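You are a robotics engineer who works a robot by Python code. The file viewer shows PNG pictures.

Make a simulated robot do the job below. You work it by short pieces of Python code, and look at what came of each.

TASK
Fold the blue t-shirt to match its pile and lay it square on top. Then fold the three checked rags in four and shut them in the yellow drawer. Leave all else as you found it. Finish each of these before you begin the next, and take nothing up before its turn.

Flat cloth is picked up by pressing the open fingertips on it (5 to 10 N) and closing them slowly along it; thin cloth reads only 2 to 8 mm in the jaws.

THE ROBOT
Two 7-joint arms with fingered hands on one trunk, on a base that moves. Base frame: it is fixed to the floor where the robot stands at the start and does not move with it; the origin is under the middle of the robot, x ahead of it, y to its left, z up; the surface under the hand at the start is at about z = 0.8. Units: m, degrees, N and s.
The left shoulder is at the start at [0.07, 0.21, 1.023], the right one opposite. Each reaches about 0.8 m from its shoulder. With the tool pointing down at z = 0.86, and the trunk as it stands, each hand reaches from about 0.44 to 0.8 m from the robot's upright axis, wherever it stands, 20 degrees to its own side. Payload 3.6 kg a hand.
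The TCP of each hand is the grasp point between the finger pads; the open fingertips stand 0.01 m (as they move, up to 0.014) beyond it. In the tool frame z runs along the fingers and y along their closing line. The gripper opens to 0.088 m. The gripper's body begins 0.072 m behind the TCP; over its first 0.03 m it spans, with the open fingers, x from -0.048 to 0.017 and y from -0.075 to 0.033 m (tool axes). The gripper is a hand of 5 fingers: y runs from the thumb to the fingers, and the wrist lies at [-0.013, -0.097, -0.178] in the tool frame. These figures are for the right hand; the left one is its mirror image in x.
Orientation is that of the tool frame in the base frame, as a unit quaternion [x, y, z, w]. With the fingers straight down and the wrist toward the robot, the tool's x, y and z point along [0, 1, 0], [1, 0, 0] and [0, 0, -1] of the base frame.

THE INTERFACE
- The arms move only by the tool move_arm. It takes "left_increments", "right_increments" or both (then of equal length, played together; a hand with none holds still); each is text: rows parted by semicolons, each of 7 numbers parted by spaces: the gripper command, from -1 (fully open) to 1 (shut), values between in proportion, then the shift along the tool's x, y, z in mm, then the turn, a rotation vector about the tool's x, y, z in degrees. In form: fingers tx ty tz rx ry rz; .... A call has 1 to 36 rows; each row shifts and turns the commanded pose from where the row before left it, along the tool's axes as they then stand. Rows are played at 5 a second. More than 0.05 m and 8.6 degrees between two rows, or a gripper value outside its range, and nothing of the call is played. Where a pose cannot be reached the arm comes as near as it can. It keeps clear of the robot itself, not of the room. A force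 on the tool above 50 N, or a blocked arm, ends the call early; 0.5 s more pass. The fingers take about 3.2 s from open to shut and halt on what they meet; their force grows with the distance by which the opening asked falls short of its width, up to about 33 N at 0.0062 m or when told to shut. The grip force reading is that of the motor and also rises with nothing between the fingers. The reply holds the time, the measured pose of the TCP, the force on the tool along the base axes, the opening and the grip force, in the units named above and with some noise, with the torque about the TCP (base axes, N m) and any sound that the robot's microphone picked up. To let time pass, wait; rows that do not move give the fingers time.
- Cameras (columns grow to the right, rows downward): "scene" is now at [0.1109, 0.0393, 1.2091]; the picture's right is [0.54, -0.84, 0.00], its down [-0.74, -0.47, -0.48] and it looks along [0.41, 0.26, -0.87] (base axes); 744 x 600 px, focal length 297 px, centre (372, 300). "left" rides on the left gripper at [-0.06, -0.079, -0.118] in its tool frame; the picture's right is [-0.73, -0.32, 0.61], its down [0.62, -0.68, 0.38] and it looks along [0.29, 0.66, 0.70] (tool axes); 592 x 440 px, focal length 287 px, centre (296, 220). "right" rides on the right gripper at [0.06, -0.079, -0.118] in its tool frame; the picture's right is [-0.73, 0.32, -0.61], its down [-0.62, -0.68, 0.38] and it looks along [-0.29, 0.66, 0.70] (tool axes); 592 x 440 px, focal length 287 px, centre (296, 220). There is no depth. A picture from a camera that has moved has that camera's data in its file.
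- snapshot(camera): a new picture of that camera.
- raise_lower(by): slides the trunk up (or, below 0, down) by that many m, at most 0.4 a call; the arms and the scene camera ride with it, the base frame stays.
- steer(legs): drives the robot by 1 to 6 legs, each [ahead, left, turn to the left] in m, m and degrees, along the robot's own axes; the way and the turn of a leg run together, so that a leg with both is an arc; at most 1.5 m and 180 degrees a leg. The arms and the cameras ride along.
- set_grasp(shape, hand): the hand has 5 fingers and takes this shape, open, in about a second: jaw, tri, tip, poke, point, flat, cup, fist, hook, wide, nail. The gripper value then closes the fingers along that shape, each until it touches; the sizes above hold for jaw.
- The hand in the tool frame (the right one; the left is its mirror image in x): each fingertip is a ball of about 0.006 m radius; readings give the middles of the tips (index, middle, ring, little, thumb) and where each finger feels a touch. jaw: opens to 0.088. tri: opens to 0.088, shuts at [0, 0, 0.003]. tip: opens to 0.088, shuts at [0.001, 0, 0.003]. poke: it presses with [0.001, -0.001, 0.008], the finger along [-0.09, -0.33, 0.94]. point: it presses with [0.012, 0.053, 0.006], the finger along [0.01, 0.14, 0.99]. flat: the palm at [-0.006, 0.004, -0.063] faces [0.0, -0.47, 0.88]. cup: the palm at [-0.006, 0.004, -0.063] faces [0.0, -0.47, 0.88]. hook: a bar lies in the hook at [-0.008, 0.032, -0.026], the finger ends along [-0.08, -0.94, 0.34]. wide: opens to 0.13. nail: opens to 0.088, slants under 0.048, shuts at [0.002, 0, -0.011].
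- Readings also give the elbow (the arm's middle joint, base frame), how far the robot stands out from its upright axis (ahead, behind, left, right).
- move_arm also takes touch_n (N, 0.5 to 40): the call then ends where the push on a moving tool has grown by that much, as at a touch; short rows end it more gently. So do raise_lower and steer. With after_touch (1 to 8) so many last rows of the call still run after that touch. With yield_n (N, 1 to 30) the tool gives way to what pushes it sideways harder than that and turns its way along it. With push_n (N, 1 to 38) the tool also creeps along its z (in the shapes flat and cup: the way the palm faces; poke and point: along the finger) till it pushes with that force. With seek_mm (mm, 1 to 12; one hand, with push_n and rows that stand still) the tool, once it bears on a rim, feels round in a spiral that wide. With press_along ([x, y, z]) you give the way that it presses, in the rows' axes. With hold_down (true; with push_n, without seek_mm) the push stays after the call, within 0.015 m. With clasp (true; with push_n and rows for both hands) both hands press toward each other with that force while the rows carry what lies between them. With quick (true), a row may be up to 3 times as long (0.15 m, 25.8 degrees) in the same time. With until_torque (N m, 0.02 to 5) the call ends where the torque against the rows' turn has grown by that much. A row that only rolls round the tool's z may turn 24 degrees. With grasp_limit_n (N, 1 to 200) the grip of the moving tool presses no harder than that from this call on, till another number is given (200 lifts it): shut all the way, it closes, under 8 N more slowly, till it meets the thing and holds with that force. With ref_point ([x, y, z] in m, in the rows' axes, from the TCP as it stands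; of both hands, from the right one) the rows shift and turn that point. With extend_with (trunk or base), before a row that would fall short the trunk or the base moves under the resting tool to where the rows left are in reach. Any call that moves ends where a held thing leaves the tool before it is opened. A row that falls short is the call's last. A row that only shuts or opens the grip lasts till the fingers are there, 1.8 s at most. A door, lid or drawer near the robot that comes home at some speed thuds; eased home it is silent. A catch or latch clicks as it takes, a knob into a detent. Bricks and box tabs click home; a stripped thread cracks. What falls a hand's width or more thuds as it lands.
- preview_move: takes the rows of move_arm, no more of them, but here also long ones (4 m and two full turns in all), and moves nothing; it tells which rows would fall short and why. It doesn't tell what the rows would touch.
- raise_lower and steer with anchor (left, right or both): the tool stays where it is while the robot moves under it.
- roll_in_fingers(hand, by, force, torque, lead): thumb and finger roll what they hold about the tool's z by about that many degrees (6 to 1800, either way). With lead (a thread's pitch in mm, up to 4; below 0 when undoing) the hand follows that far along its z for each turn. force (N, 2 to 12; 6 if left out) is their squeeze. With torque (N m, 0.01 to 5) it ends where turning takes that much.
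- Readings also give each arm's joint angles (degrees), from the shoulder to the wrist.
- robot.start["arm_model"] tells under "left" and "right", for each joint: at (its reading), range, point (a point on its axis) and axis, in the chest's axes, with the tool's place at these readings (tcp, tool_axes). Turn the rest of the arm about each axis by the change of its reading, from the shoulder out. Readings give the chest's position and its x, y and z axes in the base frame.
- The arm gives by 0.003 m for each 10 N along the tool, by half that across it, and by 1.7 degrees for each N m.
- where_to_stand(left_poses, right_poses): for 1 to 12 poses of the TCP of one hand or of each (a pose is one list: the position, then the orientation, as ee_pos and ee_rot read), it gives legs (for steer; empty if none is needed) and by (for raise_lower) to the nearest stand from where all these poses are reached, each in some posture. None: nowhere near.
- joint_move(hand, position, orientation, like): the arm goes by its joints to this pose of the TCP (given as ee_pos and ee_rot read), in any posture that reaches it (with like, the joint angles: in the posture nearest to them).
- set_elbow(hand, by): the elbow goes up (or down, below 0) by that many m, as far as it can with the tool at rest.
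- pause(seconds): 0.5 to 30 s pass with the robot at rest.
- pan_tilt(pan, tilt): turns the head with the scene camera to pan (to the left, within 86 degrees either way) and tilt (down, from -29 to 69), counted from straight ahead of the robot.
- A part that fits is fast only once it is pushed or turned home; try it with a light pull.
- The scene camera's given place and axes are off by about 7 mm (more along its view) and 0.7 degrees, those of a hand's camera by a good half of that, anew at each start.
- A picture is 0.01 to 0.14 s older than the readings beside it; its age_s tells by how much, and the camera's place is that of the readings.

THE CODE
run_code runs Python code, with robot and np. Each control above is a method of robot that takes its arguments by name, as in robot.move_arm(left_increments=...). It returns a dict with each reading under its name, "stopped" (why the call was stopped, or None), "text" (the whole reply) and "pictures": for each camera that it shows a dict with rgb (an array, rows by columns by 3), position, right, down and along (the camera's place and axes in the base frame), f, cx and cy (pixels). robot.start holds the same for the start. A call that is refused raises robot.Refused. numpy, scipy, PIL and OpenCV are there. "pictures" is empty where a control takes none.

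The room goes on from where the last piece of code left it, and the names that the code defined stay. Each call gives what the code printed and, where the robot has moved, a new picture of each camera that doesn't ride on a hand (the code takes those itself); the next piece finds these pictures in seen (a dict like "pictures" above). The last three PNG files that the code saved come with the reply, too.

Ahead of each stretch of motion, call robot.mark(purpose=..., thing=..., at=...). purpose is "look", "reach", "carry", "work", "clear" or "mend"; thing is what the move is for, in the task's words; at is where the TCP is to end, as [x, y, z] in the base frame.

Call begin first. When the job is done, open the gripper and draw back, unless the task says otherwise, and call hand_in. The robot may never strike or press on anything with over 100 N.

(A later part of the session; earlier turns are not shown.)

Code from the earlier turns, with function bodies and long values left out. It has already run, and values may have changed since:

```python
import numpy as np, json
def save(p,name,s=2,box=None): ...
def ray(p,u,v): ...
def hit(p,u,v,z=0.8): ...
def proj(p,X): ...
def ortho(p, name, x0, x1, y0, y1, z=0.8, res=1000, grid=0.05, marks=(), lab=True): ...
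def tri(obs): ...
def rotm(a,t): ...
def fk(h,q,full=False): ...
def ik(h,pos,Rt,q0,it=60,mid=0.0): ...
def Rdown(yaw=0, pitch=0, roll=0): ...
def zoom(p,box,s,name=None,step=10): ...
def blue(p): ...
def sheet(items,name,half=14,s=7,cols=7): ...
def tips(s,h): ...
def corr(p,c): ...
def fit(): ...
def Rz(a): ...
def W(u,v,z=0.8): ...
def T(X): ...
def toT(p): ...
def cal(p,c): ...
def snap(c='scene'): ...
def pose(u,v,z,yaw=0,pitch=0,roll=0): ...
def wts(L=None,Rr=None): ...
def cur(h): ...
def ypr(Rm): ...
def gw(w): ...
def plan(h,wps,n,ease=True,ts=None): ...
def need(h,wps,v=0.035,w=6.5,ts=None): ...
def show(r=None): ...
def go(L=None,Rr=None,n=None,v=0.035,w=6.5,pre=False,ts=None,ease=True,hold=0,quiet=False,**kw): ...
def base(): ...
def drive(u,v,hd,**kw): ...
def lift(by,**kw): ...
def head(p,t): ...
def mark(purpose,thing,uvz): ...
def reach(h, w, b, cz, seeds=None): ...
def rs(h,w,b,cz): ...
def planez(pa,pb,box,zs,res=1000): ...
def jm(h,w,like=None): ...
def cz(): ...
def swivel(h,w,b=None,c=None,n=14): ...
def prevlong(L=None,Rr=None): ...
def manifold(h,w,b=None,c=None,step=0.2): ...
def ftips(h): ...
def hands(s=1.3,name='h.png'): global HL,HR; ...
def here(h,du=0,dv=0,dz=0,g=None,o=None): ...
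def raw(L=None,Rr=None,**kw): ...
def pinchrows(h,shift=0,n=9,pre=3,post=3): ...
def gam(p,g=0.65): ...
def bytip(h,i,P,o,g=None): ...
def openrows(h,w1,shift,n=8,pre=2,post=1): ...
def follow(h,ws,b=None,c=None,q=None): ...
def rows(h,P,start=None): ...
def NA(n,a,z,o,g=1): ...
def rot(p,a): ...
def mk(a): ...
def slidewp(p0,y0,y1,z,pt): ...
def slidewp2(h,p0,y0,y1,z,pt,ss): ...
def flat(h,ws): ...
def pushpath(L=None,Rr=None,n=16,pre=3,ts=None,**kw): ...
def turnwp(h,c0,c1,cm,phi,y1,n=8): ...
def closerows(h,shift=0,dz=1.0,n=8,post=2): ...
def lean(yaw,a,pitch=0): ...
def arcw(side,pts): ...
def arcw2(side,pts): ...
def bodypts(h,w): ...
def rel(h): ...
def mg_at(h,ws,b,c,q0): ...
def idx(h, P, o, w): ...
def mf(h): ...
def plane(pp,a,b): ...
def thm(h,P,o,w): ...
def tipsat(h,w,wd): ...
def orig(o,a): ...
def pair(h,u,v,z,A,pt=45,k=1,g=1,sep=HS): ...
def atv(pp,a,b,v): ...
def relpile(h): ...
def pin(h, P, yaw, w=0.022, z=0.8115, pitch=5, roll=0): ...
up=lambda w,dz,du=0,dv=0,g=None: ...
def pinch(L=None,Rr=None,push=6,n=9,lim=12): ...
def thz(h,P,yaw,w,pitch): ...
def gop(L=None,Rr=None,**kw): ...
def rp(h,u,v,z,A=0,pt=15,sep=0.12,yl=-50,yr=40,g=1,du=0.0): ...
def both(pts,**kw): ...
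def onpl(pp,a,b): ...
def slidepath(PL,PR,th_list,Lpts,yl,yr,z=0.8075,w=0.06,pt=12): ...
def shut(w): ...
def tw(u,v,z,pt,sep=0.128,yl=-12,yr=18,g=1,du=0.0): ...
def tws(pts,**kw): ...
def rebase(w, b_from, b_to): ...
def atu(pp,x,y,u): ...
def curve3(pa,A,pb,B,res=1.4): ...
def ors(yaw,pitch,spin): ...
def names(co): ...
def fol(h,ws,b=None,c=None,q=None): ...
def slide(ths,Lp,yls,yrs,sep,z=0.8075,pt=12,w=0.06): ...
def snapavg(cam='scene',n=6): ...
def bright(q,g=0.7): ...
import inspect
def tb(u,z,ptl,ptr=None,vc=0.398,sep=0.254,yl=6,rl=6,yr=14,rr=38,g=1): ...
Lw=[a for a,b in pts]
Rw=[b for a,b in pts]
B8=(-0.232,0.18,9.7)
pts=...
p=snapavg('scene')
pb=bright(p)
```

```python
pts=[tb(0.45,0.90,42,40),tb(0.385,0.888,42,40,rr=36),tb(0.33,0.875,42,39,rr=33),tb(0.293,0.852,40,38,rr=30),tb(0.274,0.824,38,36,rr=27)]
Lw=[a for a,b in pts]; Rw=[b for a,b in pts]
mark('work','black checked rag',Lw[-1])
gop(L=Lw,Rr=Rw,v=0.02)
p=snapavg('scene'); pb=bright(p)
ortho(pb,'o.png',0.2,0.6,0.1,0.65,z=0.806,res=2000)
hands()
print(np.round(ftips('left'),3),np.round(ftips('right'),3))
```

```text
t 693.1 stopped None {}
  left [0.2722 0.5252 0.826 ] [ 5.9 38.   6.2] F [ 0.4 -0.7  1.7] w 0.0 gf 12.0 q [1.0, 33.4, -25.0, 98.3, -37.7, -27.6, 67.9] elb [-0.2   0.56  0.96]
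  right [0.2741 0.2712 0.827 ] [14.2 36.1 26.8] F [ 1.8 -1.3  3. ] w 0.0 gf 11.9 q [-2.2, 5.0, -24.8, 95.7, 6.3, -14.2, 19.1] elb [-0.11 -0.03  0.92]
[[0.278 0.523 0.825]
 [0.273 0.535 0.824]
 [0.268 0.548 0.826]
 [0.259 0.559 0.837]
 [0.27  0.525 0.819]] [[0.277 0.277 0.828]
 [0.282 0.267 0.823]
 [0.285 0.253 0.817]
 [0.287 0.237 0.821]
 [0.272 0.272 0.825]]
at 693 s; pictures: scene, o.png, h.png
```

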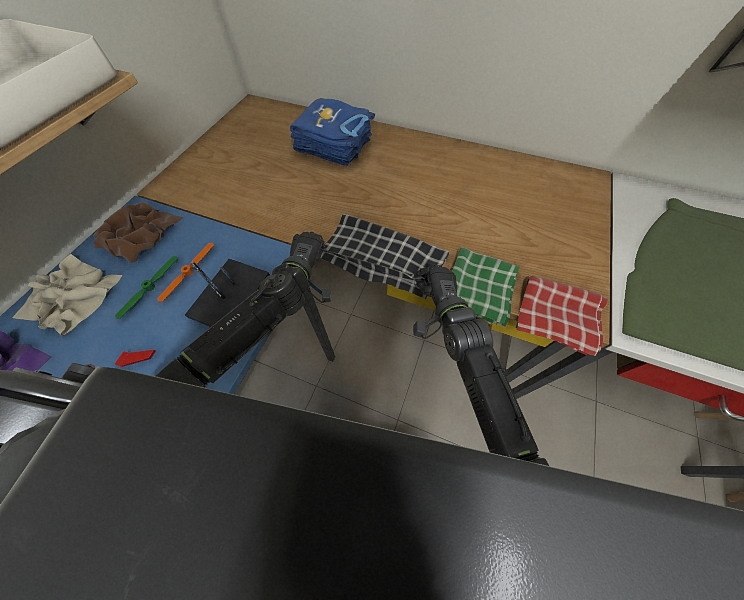

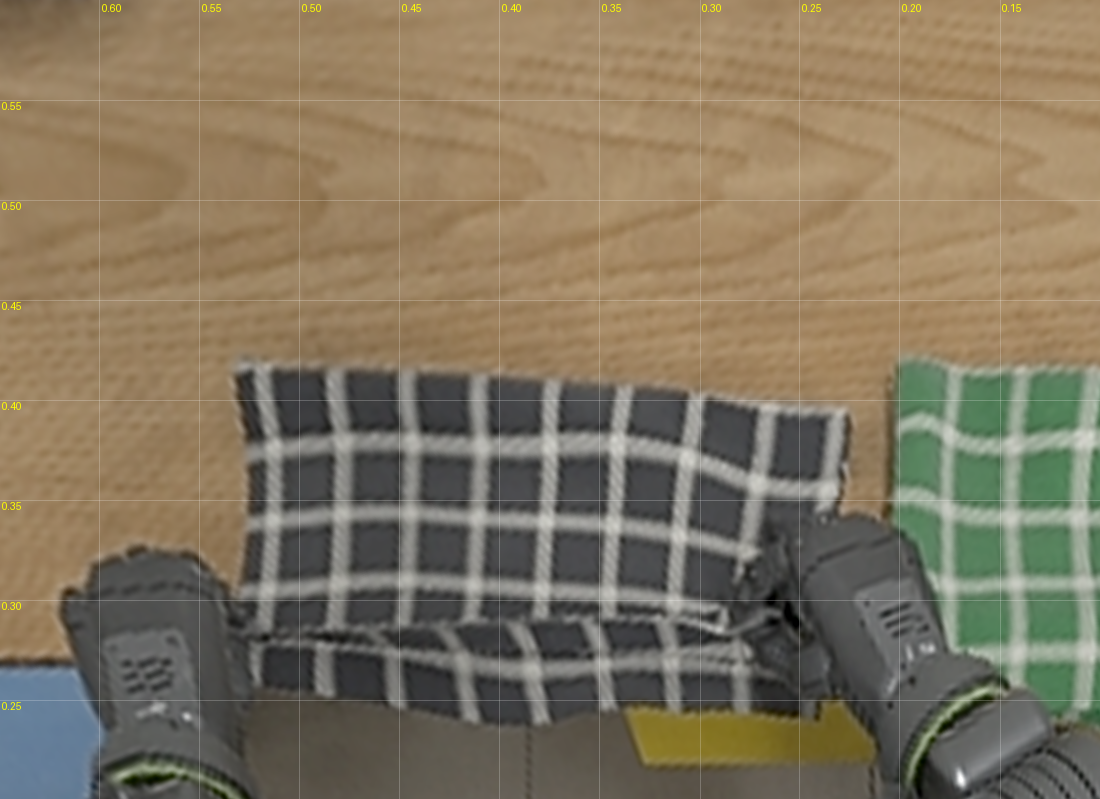

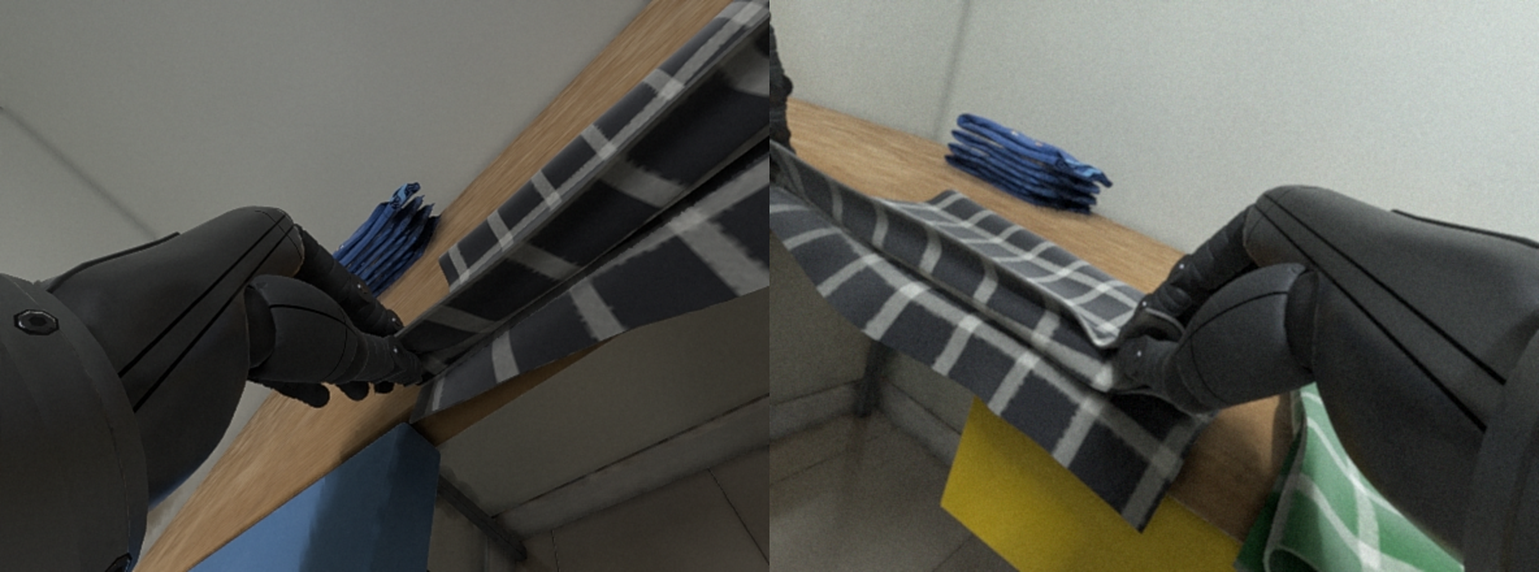

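```python
for k in ['ths','Lp','Lpts','yls','yrs','A','B','A_','B_']:
    if k in globals(): print(k,np.round(np.array(globals()[k],float),3).tolist() if k!='x' else '')
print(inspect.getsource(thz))
import linecache
keys=[k for k in linecache.cache if not k.endswith('.py')]
print(len(keys),keys[-3:])
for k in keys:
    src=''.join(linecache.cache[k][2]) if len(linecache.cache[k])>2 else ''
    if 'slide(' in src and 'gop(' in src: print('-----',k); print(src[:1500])
```

```text
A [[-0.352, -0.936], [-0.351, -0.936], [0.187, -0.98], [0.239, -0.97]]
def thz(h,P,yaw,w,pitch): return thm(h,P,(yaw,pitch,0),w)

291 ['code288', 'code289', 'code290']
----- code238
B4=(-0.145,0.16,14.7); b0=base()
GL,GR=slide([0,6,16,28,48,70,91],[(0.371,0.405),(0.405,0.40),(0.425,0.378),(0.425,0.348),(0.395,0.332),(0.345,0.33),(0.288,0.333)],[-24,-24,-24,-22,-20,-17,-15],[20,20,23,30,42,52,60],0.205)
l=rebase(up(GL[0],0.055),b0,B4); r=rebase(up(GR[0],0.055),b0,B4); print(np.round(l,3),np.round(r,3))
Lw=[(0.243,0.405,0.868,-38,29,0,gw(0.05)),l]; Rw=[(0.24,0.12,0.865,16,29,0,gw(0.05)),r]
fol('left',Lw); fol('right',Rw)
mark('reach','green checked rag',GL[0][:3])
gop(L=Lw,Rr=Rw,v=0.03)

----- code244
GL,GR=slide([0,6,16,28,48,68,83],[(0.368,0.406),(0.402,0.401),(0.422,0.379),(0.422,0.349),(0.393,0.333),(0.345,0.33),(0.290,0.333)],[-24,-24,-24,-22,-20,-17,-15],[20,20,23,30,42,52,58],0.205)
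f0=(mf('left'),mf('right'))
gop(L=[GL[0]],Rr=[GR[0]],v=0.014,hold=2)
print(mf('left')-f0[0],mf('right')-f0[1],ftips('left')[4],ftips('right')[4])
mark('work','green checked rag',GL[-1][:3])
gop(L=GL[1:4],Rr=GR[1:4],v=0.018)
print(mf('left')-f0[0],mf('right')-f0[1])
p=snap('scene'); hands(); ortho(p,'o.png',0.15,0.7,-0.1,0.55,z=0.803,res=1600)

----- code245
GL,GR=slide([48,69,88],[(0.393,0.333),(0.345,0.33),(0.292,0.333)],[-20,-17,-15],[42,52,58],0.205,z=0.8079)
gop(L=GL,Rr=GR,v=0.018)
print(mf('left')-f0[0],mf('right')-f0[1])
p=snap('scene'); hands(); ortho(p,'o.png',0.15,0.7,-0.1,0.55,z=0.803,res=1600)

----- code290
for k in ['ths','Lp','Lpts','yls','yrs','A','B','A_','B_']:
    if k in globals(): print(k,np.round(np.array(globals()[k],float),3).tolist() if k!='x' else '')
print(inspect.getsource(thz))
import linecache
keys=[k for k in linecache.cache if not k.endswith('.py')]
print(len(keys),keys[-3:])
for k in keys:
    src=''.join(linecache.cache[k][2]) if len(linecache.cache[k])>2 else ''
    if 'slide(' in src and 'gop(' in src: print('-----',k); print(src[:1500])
at 693 s; pictures: none, as the robot has not moved
```

```python
def slide2(ths,Rp,yls,yrs,sep,z=0.8077,pt=12,w=0.06):
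    A_=[];B_=[]
    for t,rp_,yl,yr in zip(ths,Rp,yls,yrs):
        lp=np.array(rp_)+sep*np.array([np.sin(np.radians(t)),np.cos(np.radians(t))])
        A_.append(thz('left',(lp[0],lp[1],z),yl,w,pt)); B_.append(thz('right',(rp_[0],rp_[1],z),yr,w,pt))
    return A_,B_
GL,GR=slide2([4,9,18,30,49,70,90],[(0.38,0.272),(0.405,0.272),(0.418,0.27),(0.416,0.268),(0.39,0.264),(0.345,0.26),(0.292,0.257)],[-12,-14,-20,-28,-42,-52,-58],[24,24,24,22,20,17,15],0.20)
for b in [(-0.15,0.21,3),(-0.15,0.22,-5)]:
    print(b); fol('left',GL,b=b); fol('right',GR,b=b)
```

```text
(-0.15, 0.21, 3)
left [0.428, 0.464, 0.818, -12.0, 12.0, 0.0] [ 37  45 -59  87  29 -34  36] err 0.000 mg 46 elb [0.05 0.63 1.05] wr [0.3  0.5  0.97] pin 0.11
   left [0.47, 0.461, 0.818, -14.0, 12.0, 0.0] [ 44  40 -61  74  40 -30  24] err 0.000 mg 50 elb [0.08 0.61 1.05] wr [0.35 0.51 0.97] pin 0.12
   left [0.512, 0.448, 0.818, -20.0, 12.0, 0.0] [ 51  32 -65  57  63 -26  -2] err 0.000 mg 54 elb [0.12 0.57 1.06] wr [0.39 0.51 0.97] pin 0.16
   left [0.547, 0.425, 0.818, -28.0, 12.0, 0.0] [ 55  17 -53  33  84 -32 -43] err 0.000 mg 30 elb [0.16 0.51 1.07] wr [0.44 0.5  0.97] pin 0.23
   left [0.567, 0.372, 0.818, -42.0, 12.0, 0.0] [ 63   2 -43   4  96 -42 -78] err 0.037 mg 2 elb [0.19 0.43 1.1 ] wr [0.45 0.45 0.97] pin 0.32
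   left [0.554, 0.301, 0.818, -52.0, 12.0, 0.0] [ 63  -4 -44   4  96 -45 -81] err 0.040 mg 2 elb [0.19 0.4  1.11] wr [0.45 0.4  0.97] pin 0.34
   left [0.51, 0.228, 0.818, -58.0, 12.0, 0.0] [ 61  -6 -43  11  87 -44 -76] err 0.003 mg 9 elb [0.18 0.38 1.09] wr [0.45 0.35 0.97] pin 0.35
right [0.412, 0.286, 0.818, 24.0, 12.0, 0.0] [ 29   4 -48  80   1 -53  31] err 0.000 mg 27 elb [0.1  0.01 0.96] wr [0.3  0.22 0.97]
   right [0.437, 0.286, 0.818, 24.0, 12.0, 0.0] [ 38   7 -57  73   6 -50  39] err 0.000 mg 30 elb [ 0.13 -0.    0.99] wr [0.32 0.22 0.97]
   right [0.45, 0.284, 0.818, 24.0, 12.0, 0.0] [ 43   8 -62  70  10 -47  43] err 0.000 mg 31 elb [ 0.15 -0.    1.01] wr [0.33 0.22 0.97]
   right [0.448, 0.281, 0.818, 22.0, 12.0, 0.0] [ 44   9 -65  71   9 -49  48] err 0.000 mg 32 elb [ 0.15 -0.01  1.01] wr [0.33 0.22 0.97]
   right [0.423, 0.276, 0.818, 20.0, 12.0, 0.0] [ 41  12 -66  79   5 -54  53] err 0.000 mg 27 elb [ 0.14 -0.02  1.  ] wr [0.3  0.22 0.97]
   right [0.378, 0.27, 0.818, 17.0, 12.0, 0.0] [ 35  14 -65  90  -2 -62  57] err 0.000 mg 19 elb [ 0.11 -0.04  0.98] wr [0.26 0.22 0.97]
   right [0.326, 0.266, 0.818, 15.0, 12.0, 0.0] [ 21  12 -57 100 -12 -68  51] err 0.000 mg 13 elb [ 0.06 -0.03  0.94] wr [0.2  0.22 0.97]
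(-0.15, 0.22, -5)
left [0.428, 0.464, 0.818, -12.0, 12.0, 0.0] [ 27  54 -50  94  24 -35  44] err 0.000 mg 46 elb [0.06 0.65 1.06] wr [0.3  0.5  0.97] pin 0.11
   left [0.47, 0.461, 0.818, -14.0, 12.0, 0.0] [ 35  50 -54  83  33 -31  33] err 0.000 mg 49 elb [0.09 0.63 1.06] wr [0.35 0.51 0.97] pin 0.13
   left [0.512, 0.448, 0.818, -20.0, 12.0, 0.0] [ 45  44 -61  68  54 -26  12] err 0.000 mg 55 elb [0.13 0.6  1.06] wr [0.39 0.51 0.97] pin 0.15
   left [0.547, 0.425, 0.818, -28.0, 12.0, 0.0] [ 50  34 -60  51  80 -27 -24] err 0.000 mg 49 elb [0.16 0.55 1.06] wr [0.44 0.5  0.97] pin 0.19
   left [0.567, 0.372, 0.818, -42.0, 12.0, 0.0] [ 57  16 -40  22  89 -41 -66] err 0.000 mg 19 elb [0.2  0.47 1.08] wr [0.48 0.47 0.97] pin 0.28
   left [0.554, 0.301, 0.818, -52.0, 12.0, 0.0] [ 61   7 -33  11  86 -45 -77] err 0.001 mg 9 elb [0.22 0.42 1.09] wr [0.48 0.41 0.97] pin 0.33
   left [0.51, 0.228, 0.818, -58.0, 12.0, 0.0] [ 50  12 -45  43  78 -44 -53] err 0.000 mg 34 elb [0.18 0.44 1.04] wr [0.45 0.35 0.97] pin 0.28
right [0.412, 0.286, 0.818, 24.0, 12.0, 0.0] [ 35   0 -57  72   5 -49  33] err 0.000 mg 22 elb [0.09 0.01 0.98] wr [0.3  0.22 0.97]
   right [0.437, 0.286, 0.818, 24.0, 12.0, 0.0] [ 45   0 -67  64  11 -45  40] err 0.000 mg 23 elb [0.12 0.01 1.01] wr [0.32 0.22 0.97]
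   right [0.45, 0.284, 0.818, 24.0, 12.0, 0.0] [ 49   0 -71  60  15 -42  42] err 0.000 mg 23 elb [0.14 0.01 1.03] wr [0.33 0.22 0.97]
   right [0.448, 0.281, 0.818, 22.0, 12.0, 0.0] [ 49   1 -73  61  13 -43  47] err 0.000 mg 23 elb [0.14 0.01 1.03] wr [0.33 0.22 0.97]
   right [0.423, 0.276, 0.818, 20.0, 12.0, 0.0] [ 46   4 -73  71   9 -49  52] err 0.000 mg 27 elb [ 0.13 -0.01  1.02] wr [0.3  0.22 0.97]
   right [0.378, 0.27, 0.818, 17.0, 12.0, 0.0] [ 40   8 -73  83   1 -58  57] err 0.000 mg 22 elb [ 0.1  -0.03  0.99] wr [0.26 0.22 0.97]
   right [0.326, 0.266, 0.818, 15.0, 12.0, 0.0] [ 30  10 -68  95  -7 -66  55] err 0.000 mg 15 elb [ 0.06 -0.04  0.96] wr [0.2  0.22 0.97]
at 693 s; pictures: none, as the robot has not moved
```

```python
def slide2(ths,Rp,yls,yrs,sep,z=0.8077,ptl=20,ptr=14,w=0.06):
    A_=[];B_=[]
    for t,rp_,yl,yr in zip(ths,Rp,yls,yrs):
        lp=np.array(rp_)+sep*np.array([np.sin(np.radians(t)),np.cos(np.radians(t))])
        A_.append(thz('left',(lp[0],lp[1],z),yl,w,ptl)); B_.append(thz('right',(rp_[0],rp_[1],z),yr,w,ptr))
    return A_,B_
GL,GR=slide2([4,9,18,30,49,70,90],[(0.38,0.272),(0.402,0.272),(0.413,0.27),(0.41,0.268),(0.385,0.264),(0.342,0.26),(0.292,0.257)],[-8,-10,-16,-24,-36,-48,-58],[26,26,26,25,23,22,20],0.20)
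for b in [(-0.145,0.16,-3)]:
    print(b); fol('left',GL,b=b); fol('right',GR,b=b)
for l,r in list(zip(GL,GR))[-2:]:
    print(bodypts('left',l)); print(bodypts('right',r))
B9=(-0.145,0.16,-3); b0=base()
l=rebase(up(GL[0],0.055),b0,B9); r=rebase(up(GR[0],0.055),b0,B9); print(np.round(l,3),np.round(r,3))
fol('left',[l]); fol('right',[r])
```

```text
(-0.145, 0.16, -3)
left [0.427, 0.467, 0.823, -8.0, 20.0, 0.0] [ 19  58 -44  93  11 -24  55] err 0.000 mg 51 elb [0.03 0.61 1.06] wr [0.28 0.5  0.96] pin 0.13
   left [0.466, 0.464, 0.823, -10.0, 20.0, 0.0] [ 30  54 -52  83  21 -20  46] err 0.000 mg 60 elb [0.06 0.59 1.06] wr [0.32 0.5  0.96] pin 0.14
   left [0.507, 0.451, 0.823, -16.0, 20.0, 0.0] [ 47  51 -71  69  44 -11  29] err 0.000 mg 67 elb [0.11 0.58 1.08] wr [0.36 0.51 0.96] pin 0.17
   left [0.54, 0.428, 0.823, -24.0, 20.0, 0.0] [  70   42 -111   54   34    8   60] err 0.000 mg 36 elb [0.17 0.54 1.13] wr [0.41 0.5  0.96] pin 0.25
   left [0.563, 0.376, 0.823, -36.0, 20.0, 0.0] [  65   30 -100   34   -8   24   89] err 0.000 mg 32 elb [0.19 0.48 1.1 ] wr [0.45 0.48 0.96] pin 0.28
   left [0.552, 0.304, 0.823, -48.0, 20.0, 0.0] [ 62  23 -88  31 -26  33  92] err 0.000 mg 28 elb [0.2  0.45 1.09] wr [0.46 0.43 0.96] pin 0.30
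   left [0.509, 0.229, 0.823, -58.0, 20.0, 0.0] [ 61  26 -87  47 -37  28  99] err 0.000 mg 45 elb [0.19 0.46 1.08] wr [0.44 0.36 0.96] pin 0.28
right [0.411, 0.287, 0.819, 26.0, 14.0, 0.0] [ 38  -5 -62  67   0 -47  40] err 0.000 mg 17 elb [ 0.11 -0.01  0.99] wr [0.29 0.22 0.97]
   right [0.433, 0.287, 0.819, 26.0, 14.0, 0.0] [ 46  -5 -72  60   7 -43  48] err 0.000 mg 18 elb [ 0.14 -0.01  1.02] wr [0.32 0.22 0.97]
   right [0.444, 0.285, 0.819, 26.0, 14.0, 0.0] [ 49  -5 -75  56  10 -41  50] err 0.000 mg 17 elb [ 0.15 -0.01  1.03] wr [0.33 0.21 0.97]
   right [0.441, 0.283, 0.819, 25.0, 14.0, 0.0] [ 50  -4 -76  58   9 -42  52] err 0.000 mg 18 elb [ 0.15 -0.02  1.03] wr [0.32 0.21 0.97]
   right [0.417, 0.277, 0.819, 23.0, 14.0, 0.0] [ 46  -1 -76  67   4 -48  56] err 0.000 mg 21 elb [ 0.14 -0.03  1.02] wr [0.3  0.21 0.97]
   right [0.374, 0.273, 0.819, 22.0, 14.0, 0.0] [ 41   2 -75  79  -1 -56  58] err 0.000 mg 25 elb [ 0.12 -0.05  0.99] wr [0.25 0.21 0.97]
   right [0.324, 0.269, 0.819, 20.0, 14.0, 0.0] [ 31   4 -71  89 -10 -63  56] err 0.000 mg 17 elb [ 0.08 -0.06  0.96] wr [0.2  0.21 0.97]
{'cam': [0.431, 0.349, 0.907], 'wrist': [0.46, 0.426, 0.957], 'b0': [0.521, 0.41, 0.877], 'b1': [0.589, 0.335, 0.914], 'b2': [0.473, 0.366, 0.877], 'b3': [0.541, 0.291, 0.914], 'thumb_open': [0.533, 0.325, 0.812], 'index': [0.562, 0.286, 0.827], 'little': [0.589, 0.317, 0.841]}
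{'cam': [0.254, 0.289, 0.915], 'wrist': [0.252, 0.209, 0.969], 'b0': [0.305, 0.193, 0.884], 'b1': [0.402, 0.233, 0.91], 'b2': [0.281, 0.254, 0.884], 'b3': [0.378, 0.293, 0.91], 'thumb_open': [0.347, 0.262, 0.811], 'index': [0.391, 0.285, 0.821], 'little': [0.403, 0.246, 0.836]}
{'cam': [0.398, 0.294, 0.907], 'wrist': [0.44, 0.365, 0.957], 'b0': [0.497, 0.339, 0.877], 'b1': [0.551, 0.253, 0.914], 'b2': [0.442, 0.304, 0.877], 'b3': [0.496, 0.218, 0.914], 'thumb_open': [0.495, 0.253, 0.812], 'index': [0.516, 0.21, 0.827], 'little': [0.548, 0.236, 0.841]}
{'cam': [0.205, 0.289, 0.915], 'wrist': [0.2, 0.21, 0.969], 'b0': [0.253, 0.192, 0.884], 'b1': [0.352, 0.228, 0.91], 'b2': [0.231, 0.253, 0.884], 'b3': [0.329, 0.289, 0.91], 'thumb_open': [0.297, 0.259, 0.811], 'index': [0.342, 0.28, 0.821], 'little': [0.352, 0.241, 0.836]}
[ 0.253  0.611  0.878  5.3   20.     0.    -0.364] [ 0.279  0.432  0.874 39.3   14.     0.    -0.364]
left [0.253, 0.611, 0.878, 5.3, 20.0, 0.0] [ 21  63 -42 101  20 -30  51] err 0.000 mg 43 elb [-0.17  0.67  1.09] wr [0.1  0.61 1.01] pin 0.09
right [0.279, 0.432, 0.874, 39.3, 14.0, 0.0] [ 41  -3 -62  76   5 -56  39] err 0.000 mg 19 elb [0.07 0.06 1.  ] wr [0.18 0.34 1.02]
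at 693 s; pictures: none, as the robot has not moved
```

```python
mark('clear','black checked rag',(0.23,0.525,0.84))
Ls=[shut(thm('left',(0.267,0.525,0.8135),(6,40,6),0.002)),thm('left',(0.263,0.525,0.8125),(4,42,4),0.012),thm('left',(0.254,0.525,0.814),(2,44,2),0.03),thm('left',(0.215,0.525,0.82),(0,42,0),0.045)]
Rs=[shut(thm('right',(0.266,0.272,0.816),(15,38,20),0.002)),thm('right',(0.262,0.271,0.8135),(16,40,18),0.012),thm('right',(0.25,0.269,0.815),(17,42,14),0.03),thm('right',(0.21,0.265,0.82),(20,42,8),0.045)]
gop(L=Ls,Rr=Rs,n=15,ts=[0.2,0.45,0.72,1.0],ease=False)
p=snapavg('scene'); pb=bright(p)
ortho(pb,'o.png',0.2,0.6,0.1,0.65,z=0.806,res=2000)
hands()
```

```text
t 696.9 stopped None {}
  left [0.2345 0.5251 0.8407] [-0.  41.8 -0.2] F [0.5 1.4 1.6] w 0.0444 gf 0.0 q [-8.7, 38.6, -17.3, 103.1, -41.8, -11.8, 77.1] elb [-0.24  0.58  0.98]
  right [0.2284 0.2709 0.8434] [19.6 41.9  8.6] F [ 2.9 -2.3  2.3] w 0.0432 gf 0.1 q [-14.5, -3.7, -24.7, 105.3, -32.4, -15.3, 30.0] elb [-0.18  0.01  0.92]
at 698 s; pictures: scene, o.png, h.png
```

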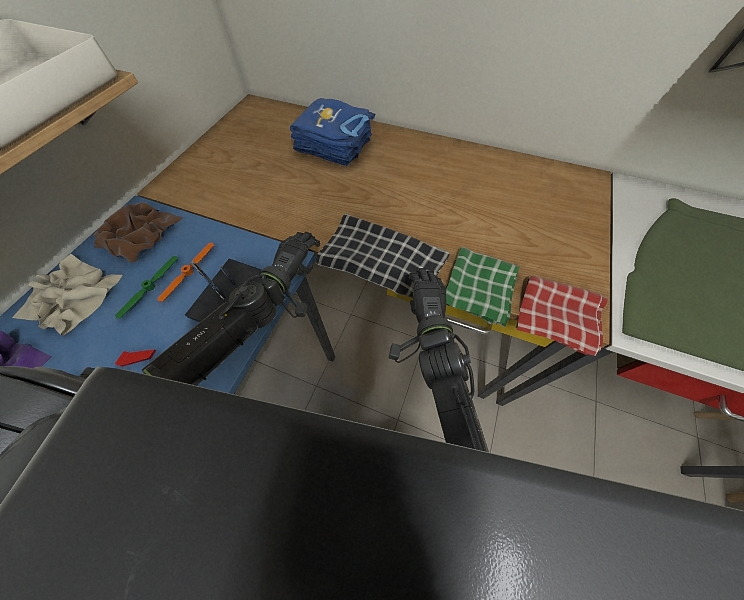

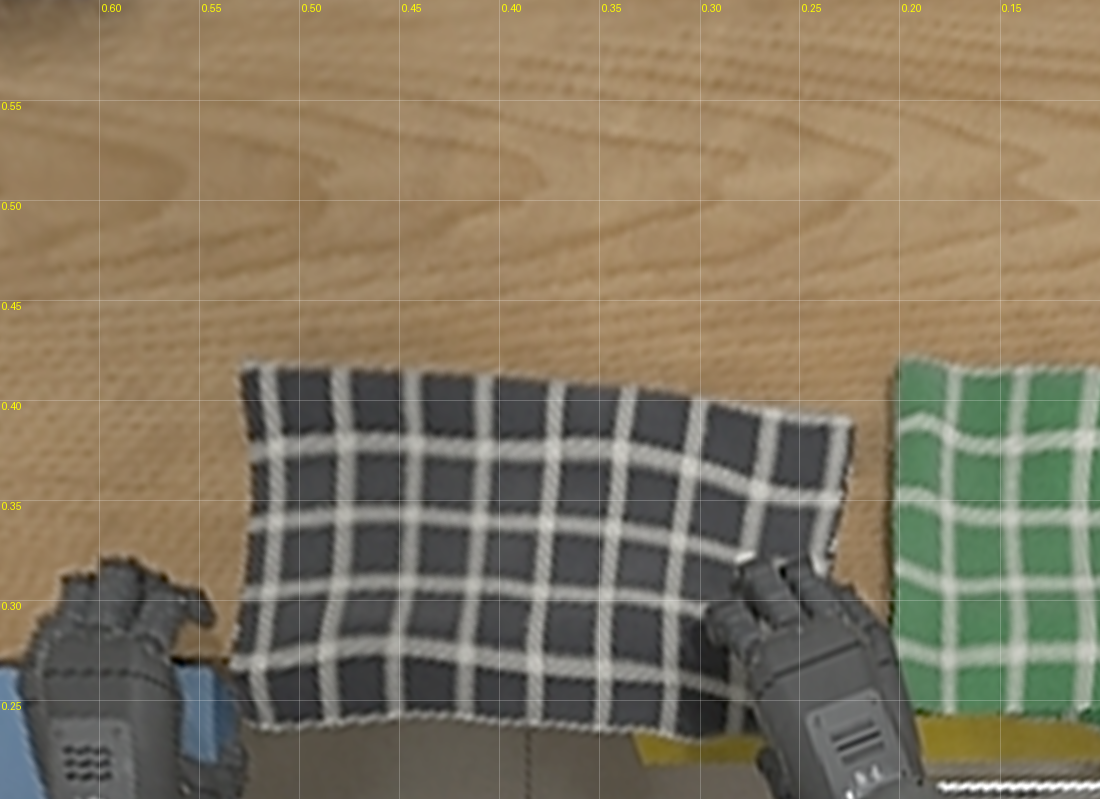

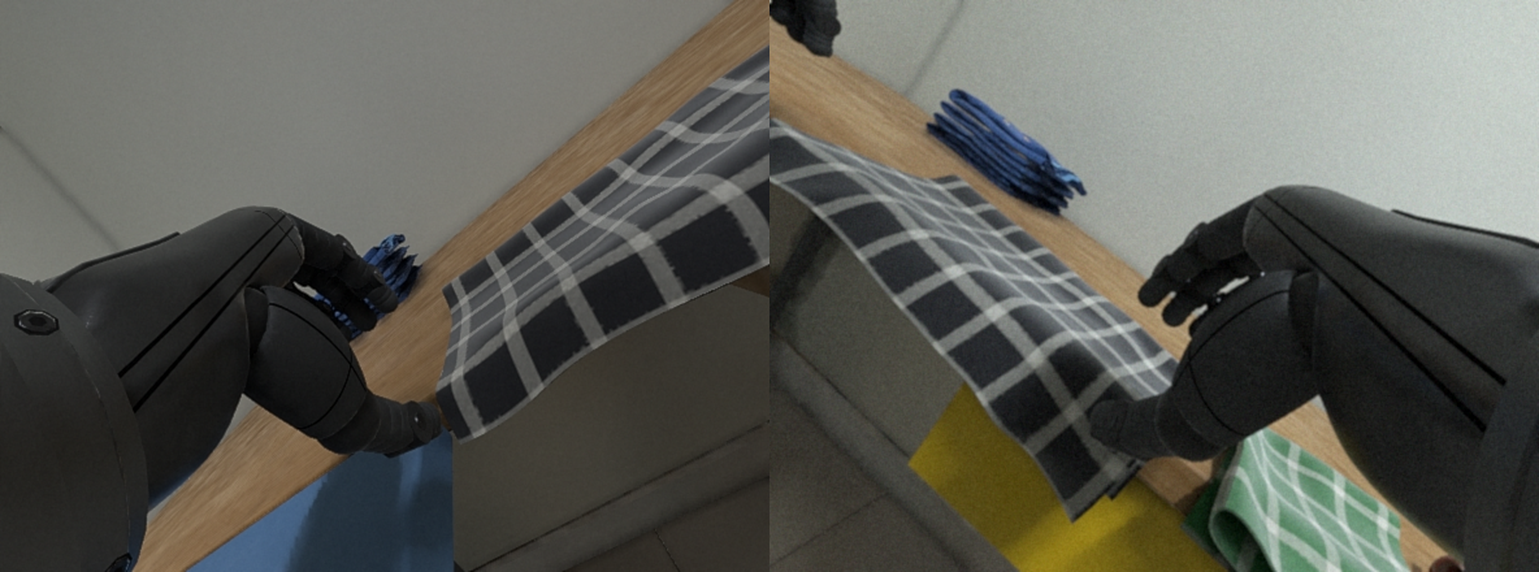

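```python
GL,GR=slide2([5,10,19,31,50,71,92],[(0.374,0.268),(0.400,0.269),(0.413,0.269),(0.41,0.268),(0.385,0.264),(0.342,0.26),(0.292,0.257)],[-8,-10,-16,-24,-36,-48,-58],[26,26,26,25,23,22,20],0.20)
Lw=[(0.236,0.53,0.865,1,34,0,gw(0.05)),(0.25,0.54,0.89,3,24,0,gw(0.056))]
Rw=[(0.23,0.29,0.868,24,34,4,gw(0.05)),(0.255,0.36,0.888,36,22,0,gw(0.056))]
fol('left',Lw); fol('right',Rw)
mark('reach','black checked rag',GL[0][:3])
gop(L=Lw,Rr=Rw,v=0.03)
drive(*B9)
head(8,62)
show()
```

```text
left [0.236, 0.53, 0.865, 1.0, 34.0, 0.0] [  3  53 -33 109 -21 -26  74] err 0.000 mg 35 elb [-0.21  0.64  1.03] wr [0.06 0.54 0.96] pin 0.13
   left [0.25, 0.54, 0.89, 3.0, 24.0, 0.0] [ 20  60 -45 111   5 -37  62] err 0.000 mg 33 elb [-0.17  0.66  1.07] wr [0.09 0.54 1.01] pin 0.14
right [0.23, 0.29, 0.868, 24.0, 34.0, 4.0] [  0   8 -41 110 -31 -42  43] err 0.000 mg 31 elb [-0.1  -0.04  0.92] wr [0.08 0.19 0.96]
   right [0.255, 0.36, 0.888, 36.0, 22.0, 0.0] [ 25   7 -54  99  -7 -58  37] err 0.000 mg 22 elb [ 0.02 -0.    0.95] wr [0.14 0.26 1.02]
t 700.0 stopped None {}
  left [0.2492 0.5404 0.8907] [ 3.2 24.2 -0.1] F [0.1 0.5 0.6] w 0.054 gf 0.0 q [17.7, 61.0, -42.9, 112.8, 3.2, -37.8, 63.5] elb [-0.17  0.67  1.07]
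  right [0.2543 0.3607 0.8878] [36.  21.7 -0.7] F [ 2.2 -1.5  0.9] w 0.0561 gf 0.0 q [19.6, 2.8, -48.0, 100.5, -9.7, -58.1, 29.2] elb [-0.01  0.01  0.94]
base [-0.146  0.154 -3.2  ] None [0.58, 0.27, 0.55, 0.28]
t 703.2 stopped None {}
  left [0.4074 0.3974 0.8904] [-10.2  24.1  -0. ] F [0.4 0.5 0.8] w 0.054 gf 0.0 q [18.0, 61.0, -43.1, 112.7, 3.7, -37.9, 63.1] elb [0.03 0.62 1.07]
  right [0.3708 0.2212 0.8876] [22.6 21.9 -0.6] F [ 1.8 -2.2  1.4] w 0.0561 gf 0.1 q [19.6, 2.9, -47.9, 100.5, -9.7, -57.9, 29.2] elb [ 0.04 -0.06  0.94]
at 703 s; pictures: scene
```

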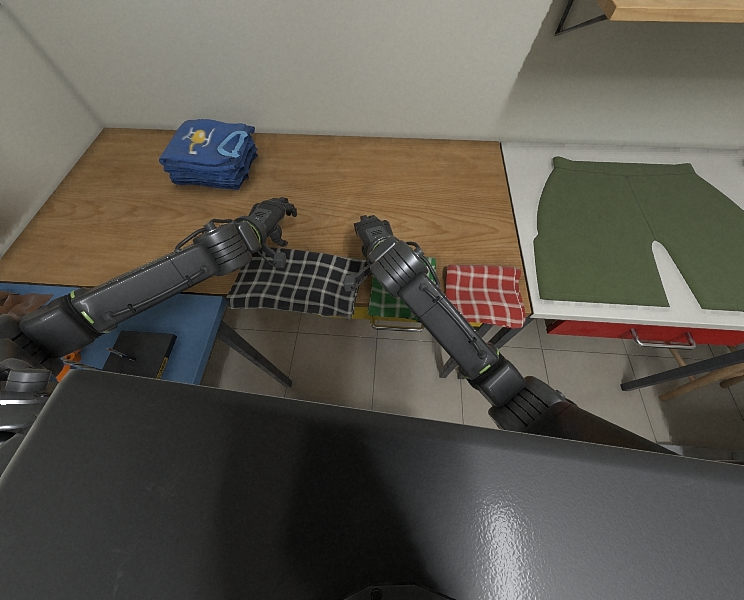

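```python
fol('left',[up(GL[0],0.025),GL[0]]); 
f0=(mf('left'),mf('right'))
gop(L=[up(GL[0],0.025,0,-0.008),GL[0]],Rr=[up(GR[0],0.025,-0.004,-0.008),GR[0]],v=0.016,hold=2)
print(mf('left')-f0[0],mf('right')-f0[1],ftips('left')[4],ftips('right')[4])
p=snap('scene'); hands(); ortho(bright(p),'o.png',0.15,0.7,0.05,0.7,z=0.803,res=1600)
```

```text
left [0.424, 0.463, 0.848, -8.0, 20.0, 0.0] [ 21  62 -46  97  13 -26  57] err 0.000 mg 47 elb [0.03 0.62 1.08] wr [0.28 0.5  0.98] pin 0.14
   left [0.424, 0.463, 0.823, -8.0, 20.0, 0.0] [ 19  59 -45  93  10 -24  57] err 0.000 mg 51 elb [0.03 0.61 1.06] wr [0.28 0.5  0.96] pin 0.13
t 705.7 stopped None {}
  left [0.4235 0.4626 0.8234] [-8.3 19.9  0.2] F [0.5 0.2 3.7] w 0.0573 gf 0.0 q [18.3, 59.8, -45.3, 95.6, 7.5, -25.3, 59.8] elb [0.03 0.61 1.06]
  right [0.4044 0.2826 0.8202] [25.9 14.  -0.2] F [ 2.  -1.9  4. ] w 0.0597 gf 0.1 q [39.0, -2.2, -66.9, 71.0, 0.9, -49.3, 45.1] elb [ 0.12 -0.03  0.99]
[ 0.11 -0.34  1.93] [-0.05  0.61  1.4 ] [0.39058817 0.46707248 0.80915087] [0.37355014 0.26710749 0.80779486]
at 706 s; pictures: scene, h.png, o.png
```

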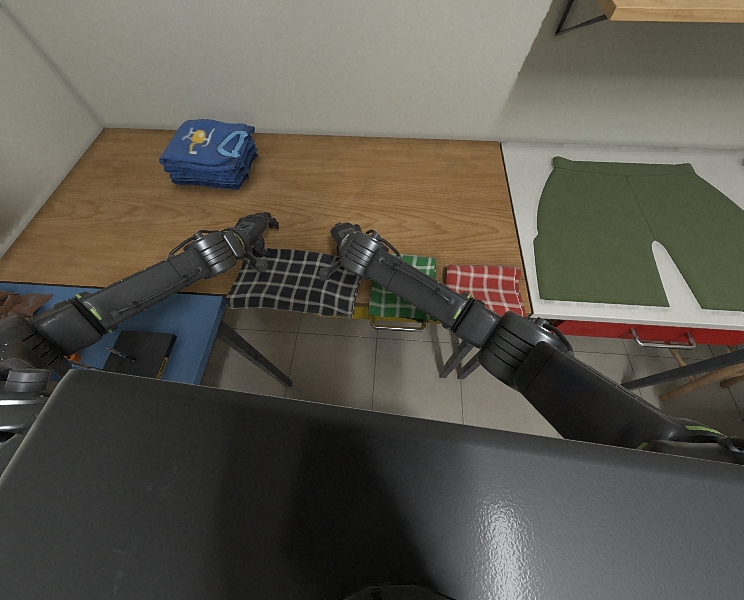

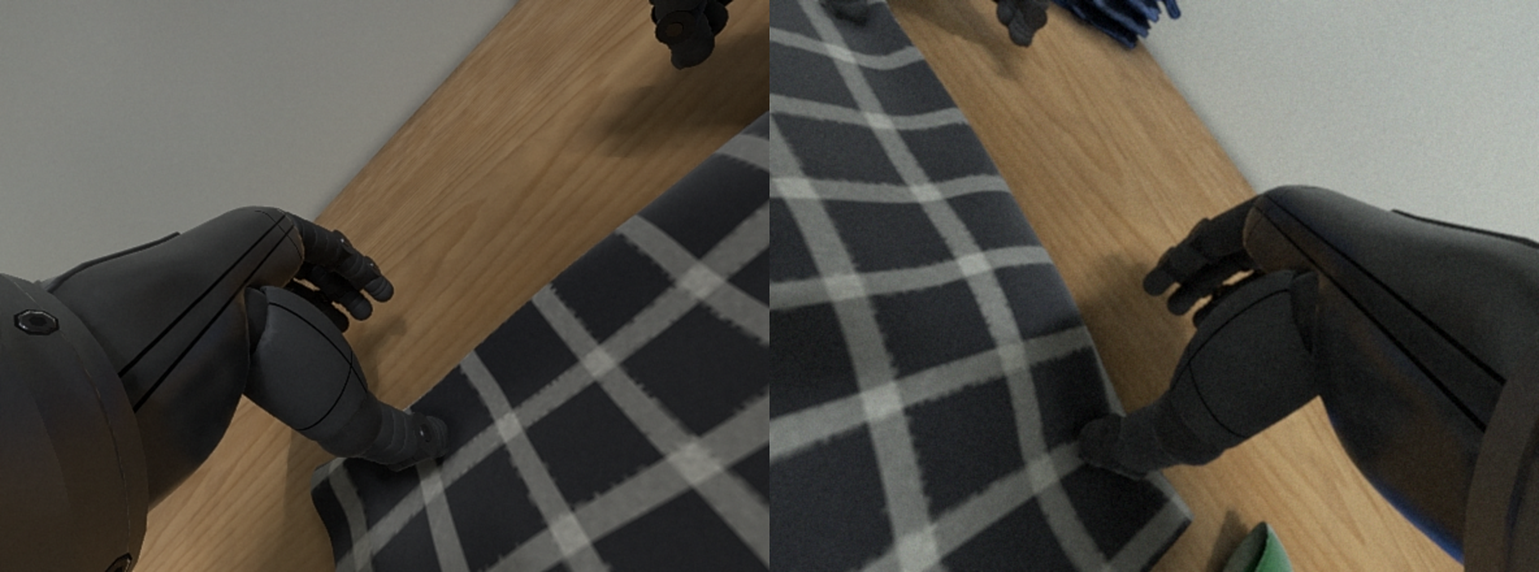

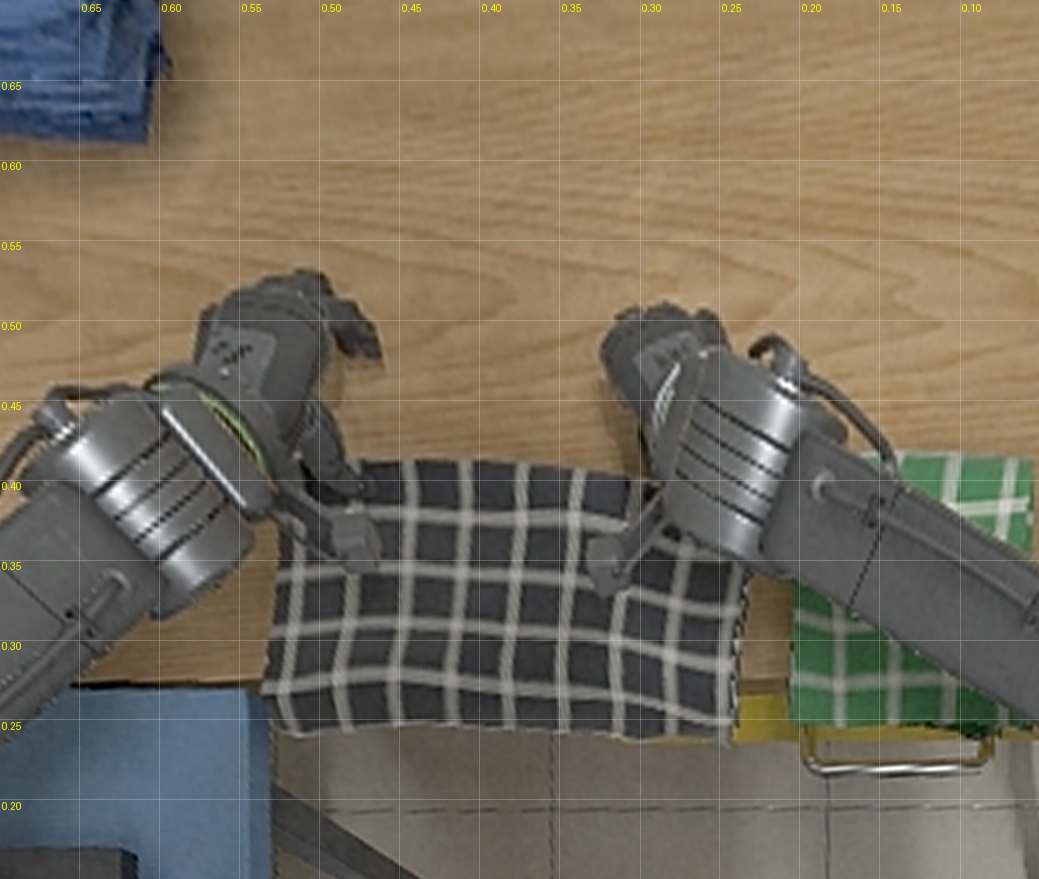

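```python
mark('work','black checked rag',GL[-1][:3])
r=gop(L=GL[1:],Rr=GR[1:],v=0.018,pre=True)
gop(L=GL[1:4],Rr=GR[1:4],v=0.018)
print(mf('left')-f0[0],mf('right')-f0[1])
p=snap('scene'); hands(); ortho(bright(p),'o.png',0.15,0.7,0.05,0.7,z=0.803,res=1600)
```

```text
24 rows: every row is in reach
left fingertips at the last pose, as now bent (base frame): [[0.481, 0.283, 0.834], [0.491, 0.293, 0.834], [0.501, 0.303, 0.836], [0.508, 0.313, 0.848], [0.439, 0.336, 0.81]]
right fingertips at the last pose, as now bent (base frame): [[0.297, 0.346, 0.825], [0.306, 0.334, 0.826], [0.311, 0.321, 0.827], [0.317, 0.312, 0.84], [0.24, 0.307, 0.808]]
t 709.0 stopped None {}
  left [0.5442 0.4264 0.8241] [-23.8  20.1  -0.5] F [0.4 0.5 1.7] w 0.06 gf 0.1 q [72.3, 42.9, -115.4, 57.0, 51.8, 8.0, 44.5] elb [0.18 0.54 1.14]
  right [0.442  0.2829 0.8204] [25.1 13.9  0.1] F [ 1.7 -1.6  2.1] w 0.06 gf 0.0 q [53.1, -3.2, -82.8, 60.0, 11.1, -42.6, 58.3] elb [ 0.16 -0.02  1.04]
[0.  0.  0.9] [-0.1   0.52  0.7 ]
at 709 s; pictures: scene, h.png, o.png
```

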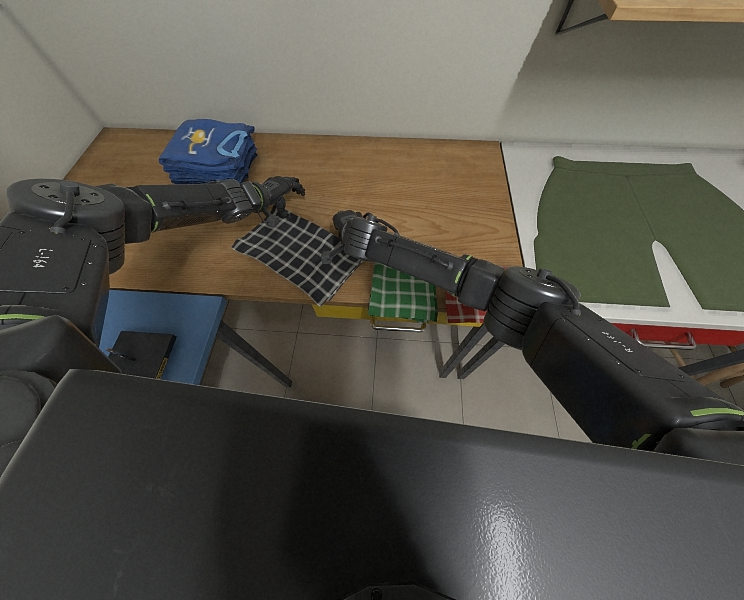

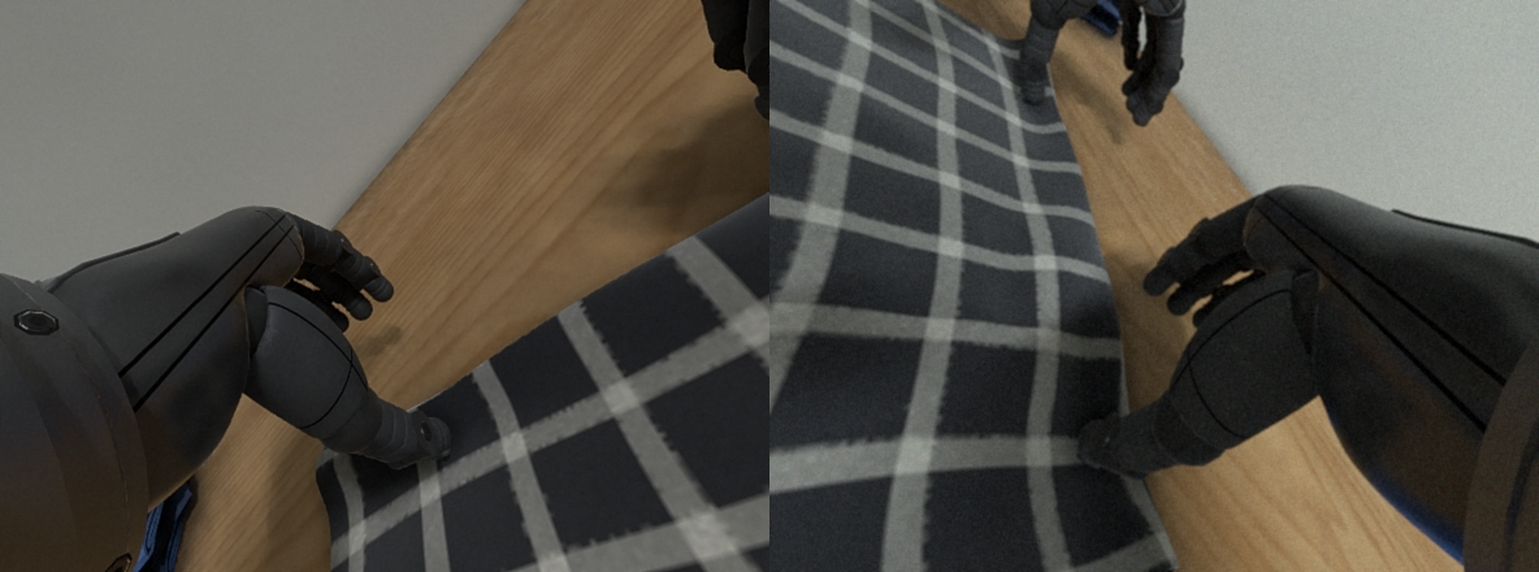

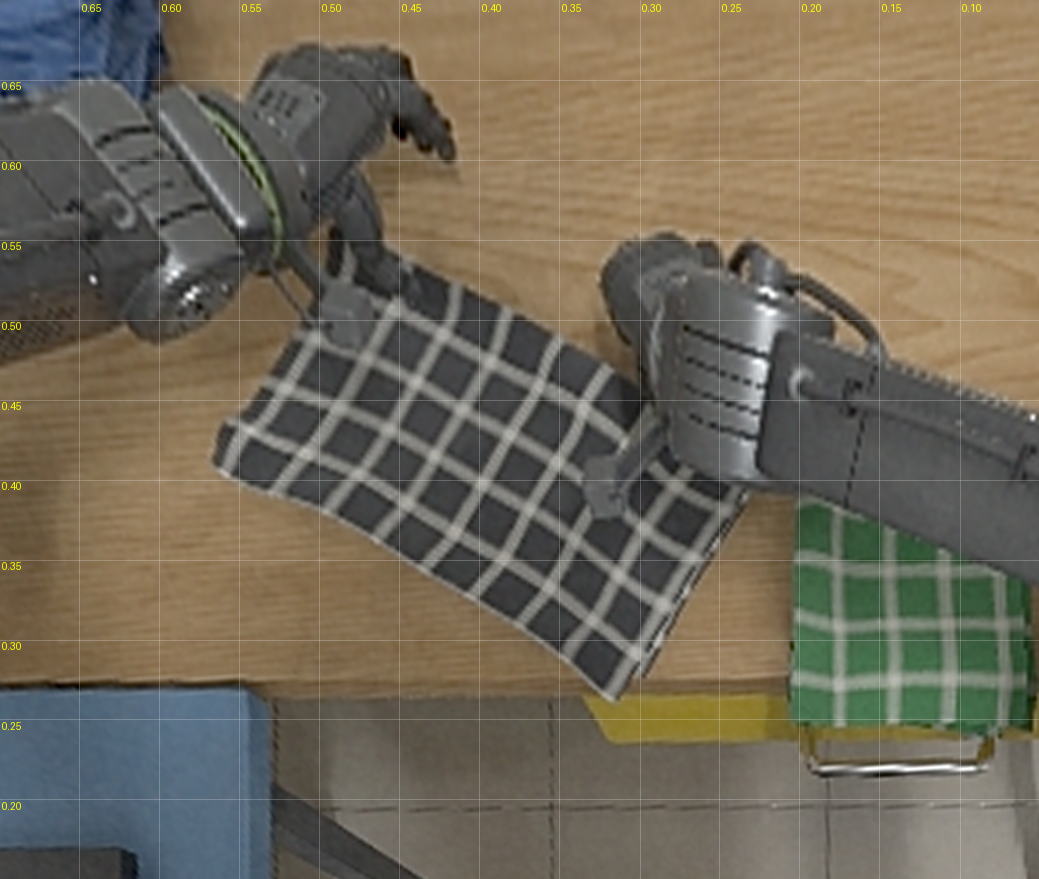

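```python
GL,GR=slide2([50,70,90],[(0.385,0.264),(0.342,0.26),(0.291,0.257)],[-36,-48,-56],[23,22,20],0.20,z=0.8071)
gop(L=GL,Rr=GR,v=0.018)
print(mf('left')-f0[0],mf('right')-f0[1])
p=snap('scene'); hands(); ortho(bright(p),'o.png',0.15,0.7,0.05,0.7,z=0.803,res=1600)
```

```text
t 712.8 stopped None {}
  left [0.5088 0.2289 0.8233] [-55.8  19.5   0.2] F [1.6 1.3 5.3] w 0.06 gf 0.2 q [76.6, 25.3, -124.2, 55.1, 24.3, 19.8, 65.2] elb [0.22 0.46 1.14]
  right [0.3235 0.2687 0.82  ] [20.2 13.7  0. ] F [ 3.3 -1.6  5.1] w 0.0609 gf 0.1 q [43.3, 6.4, -86.1, 90.7, -3.6, -66.0, 71.0] elb [ 0.13 -0.07  1.  ]
[1.16 0.8  4.5 ] [1.43 0.54 3.7 ]
at 713 s; pictures: scene, h.png, o.png
```

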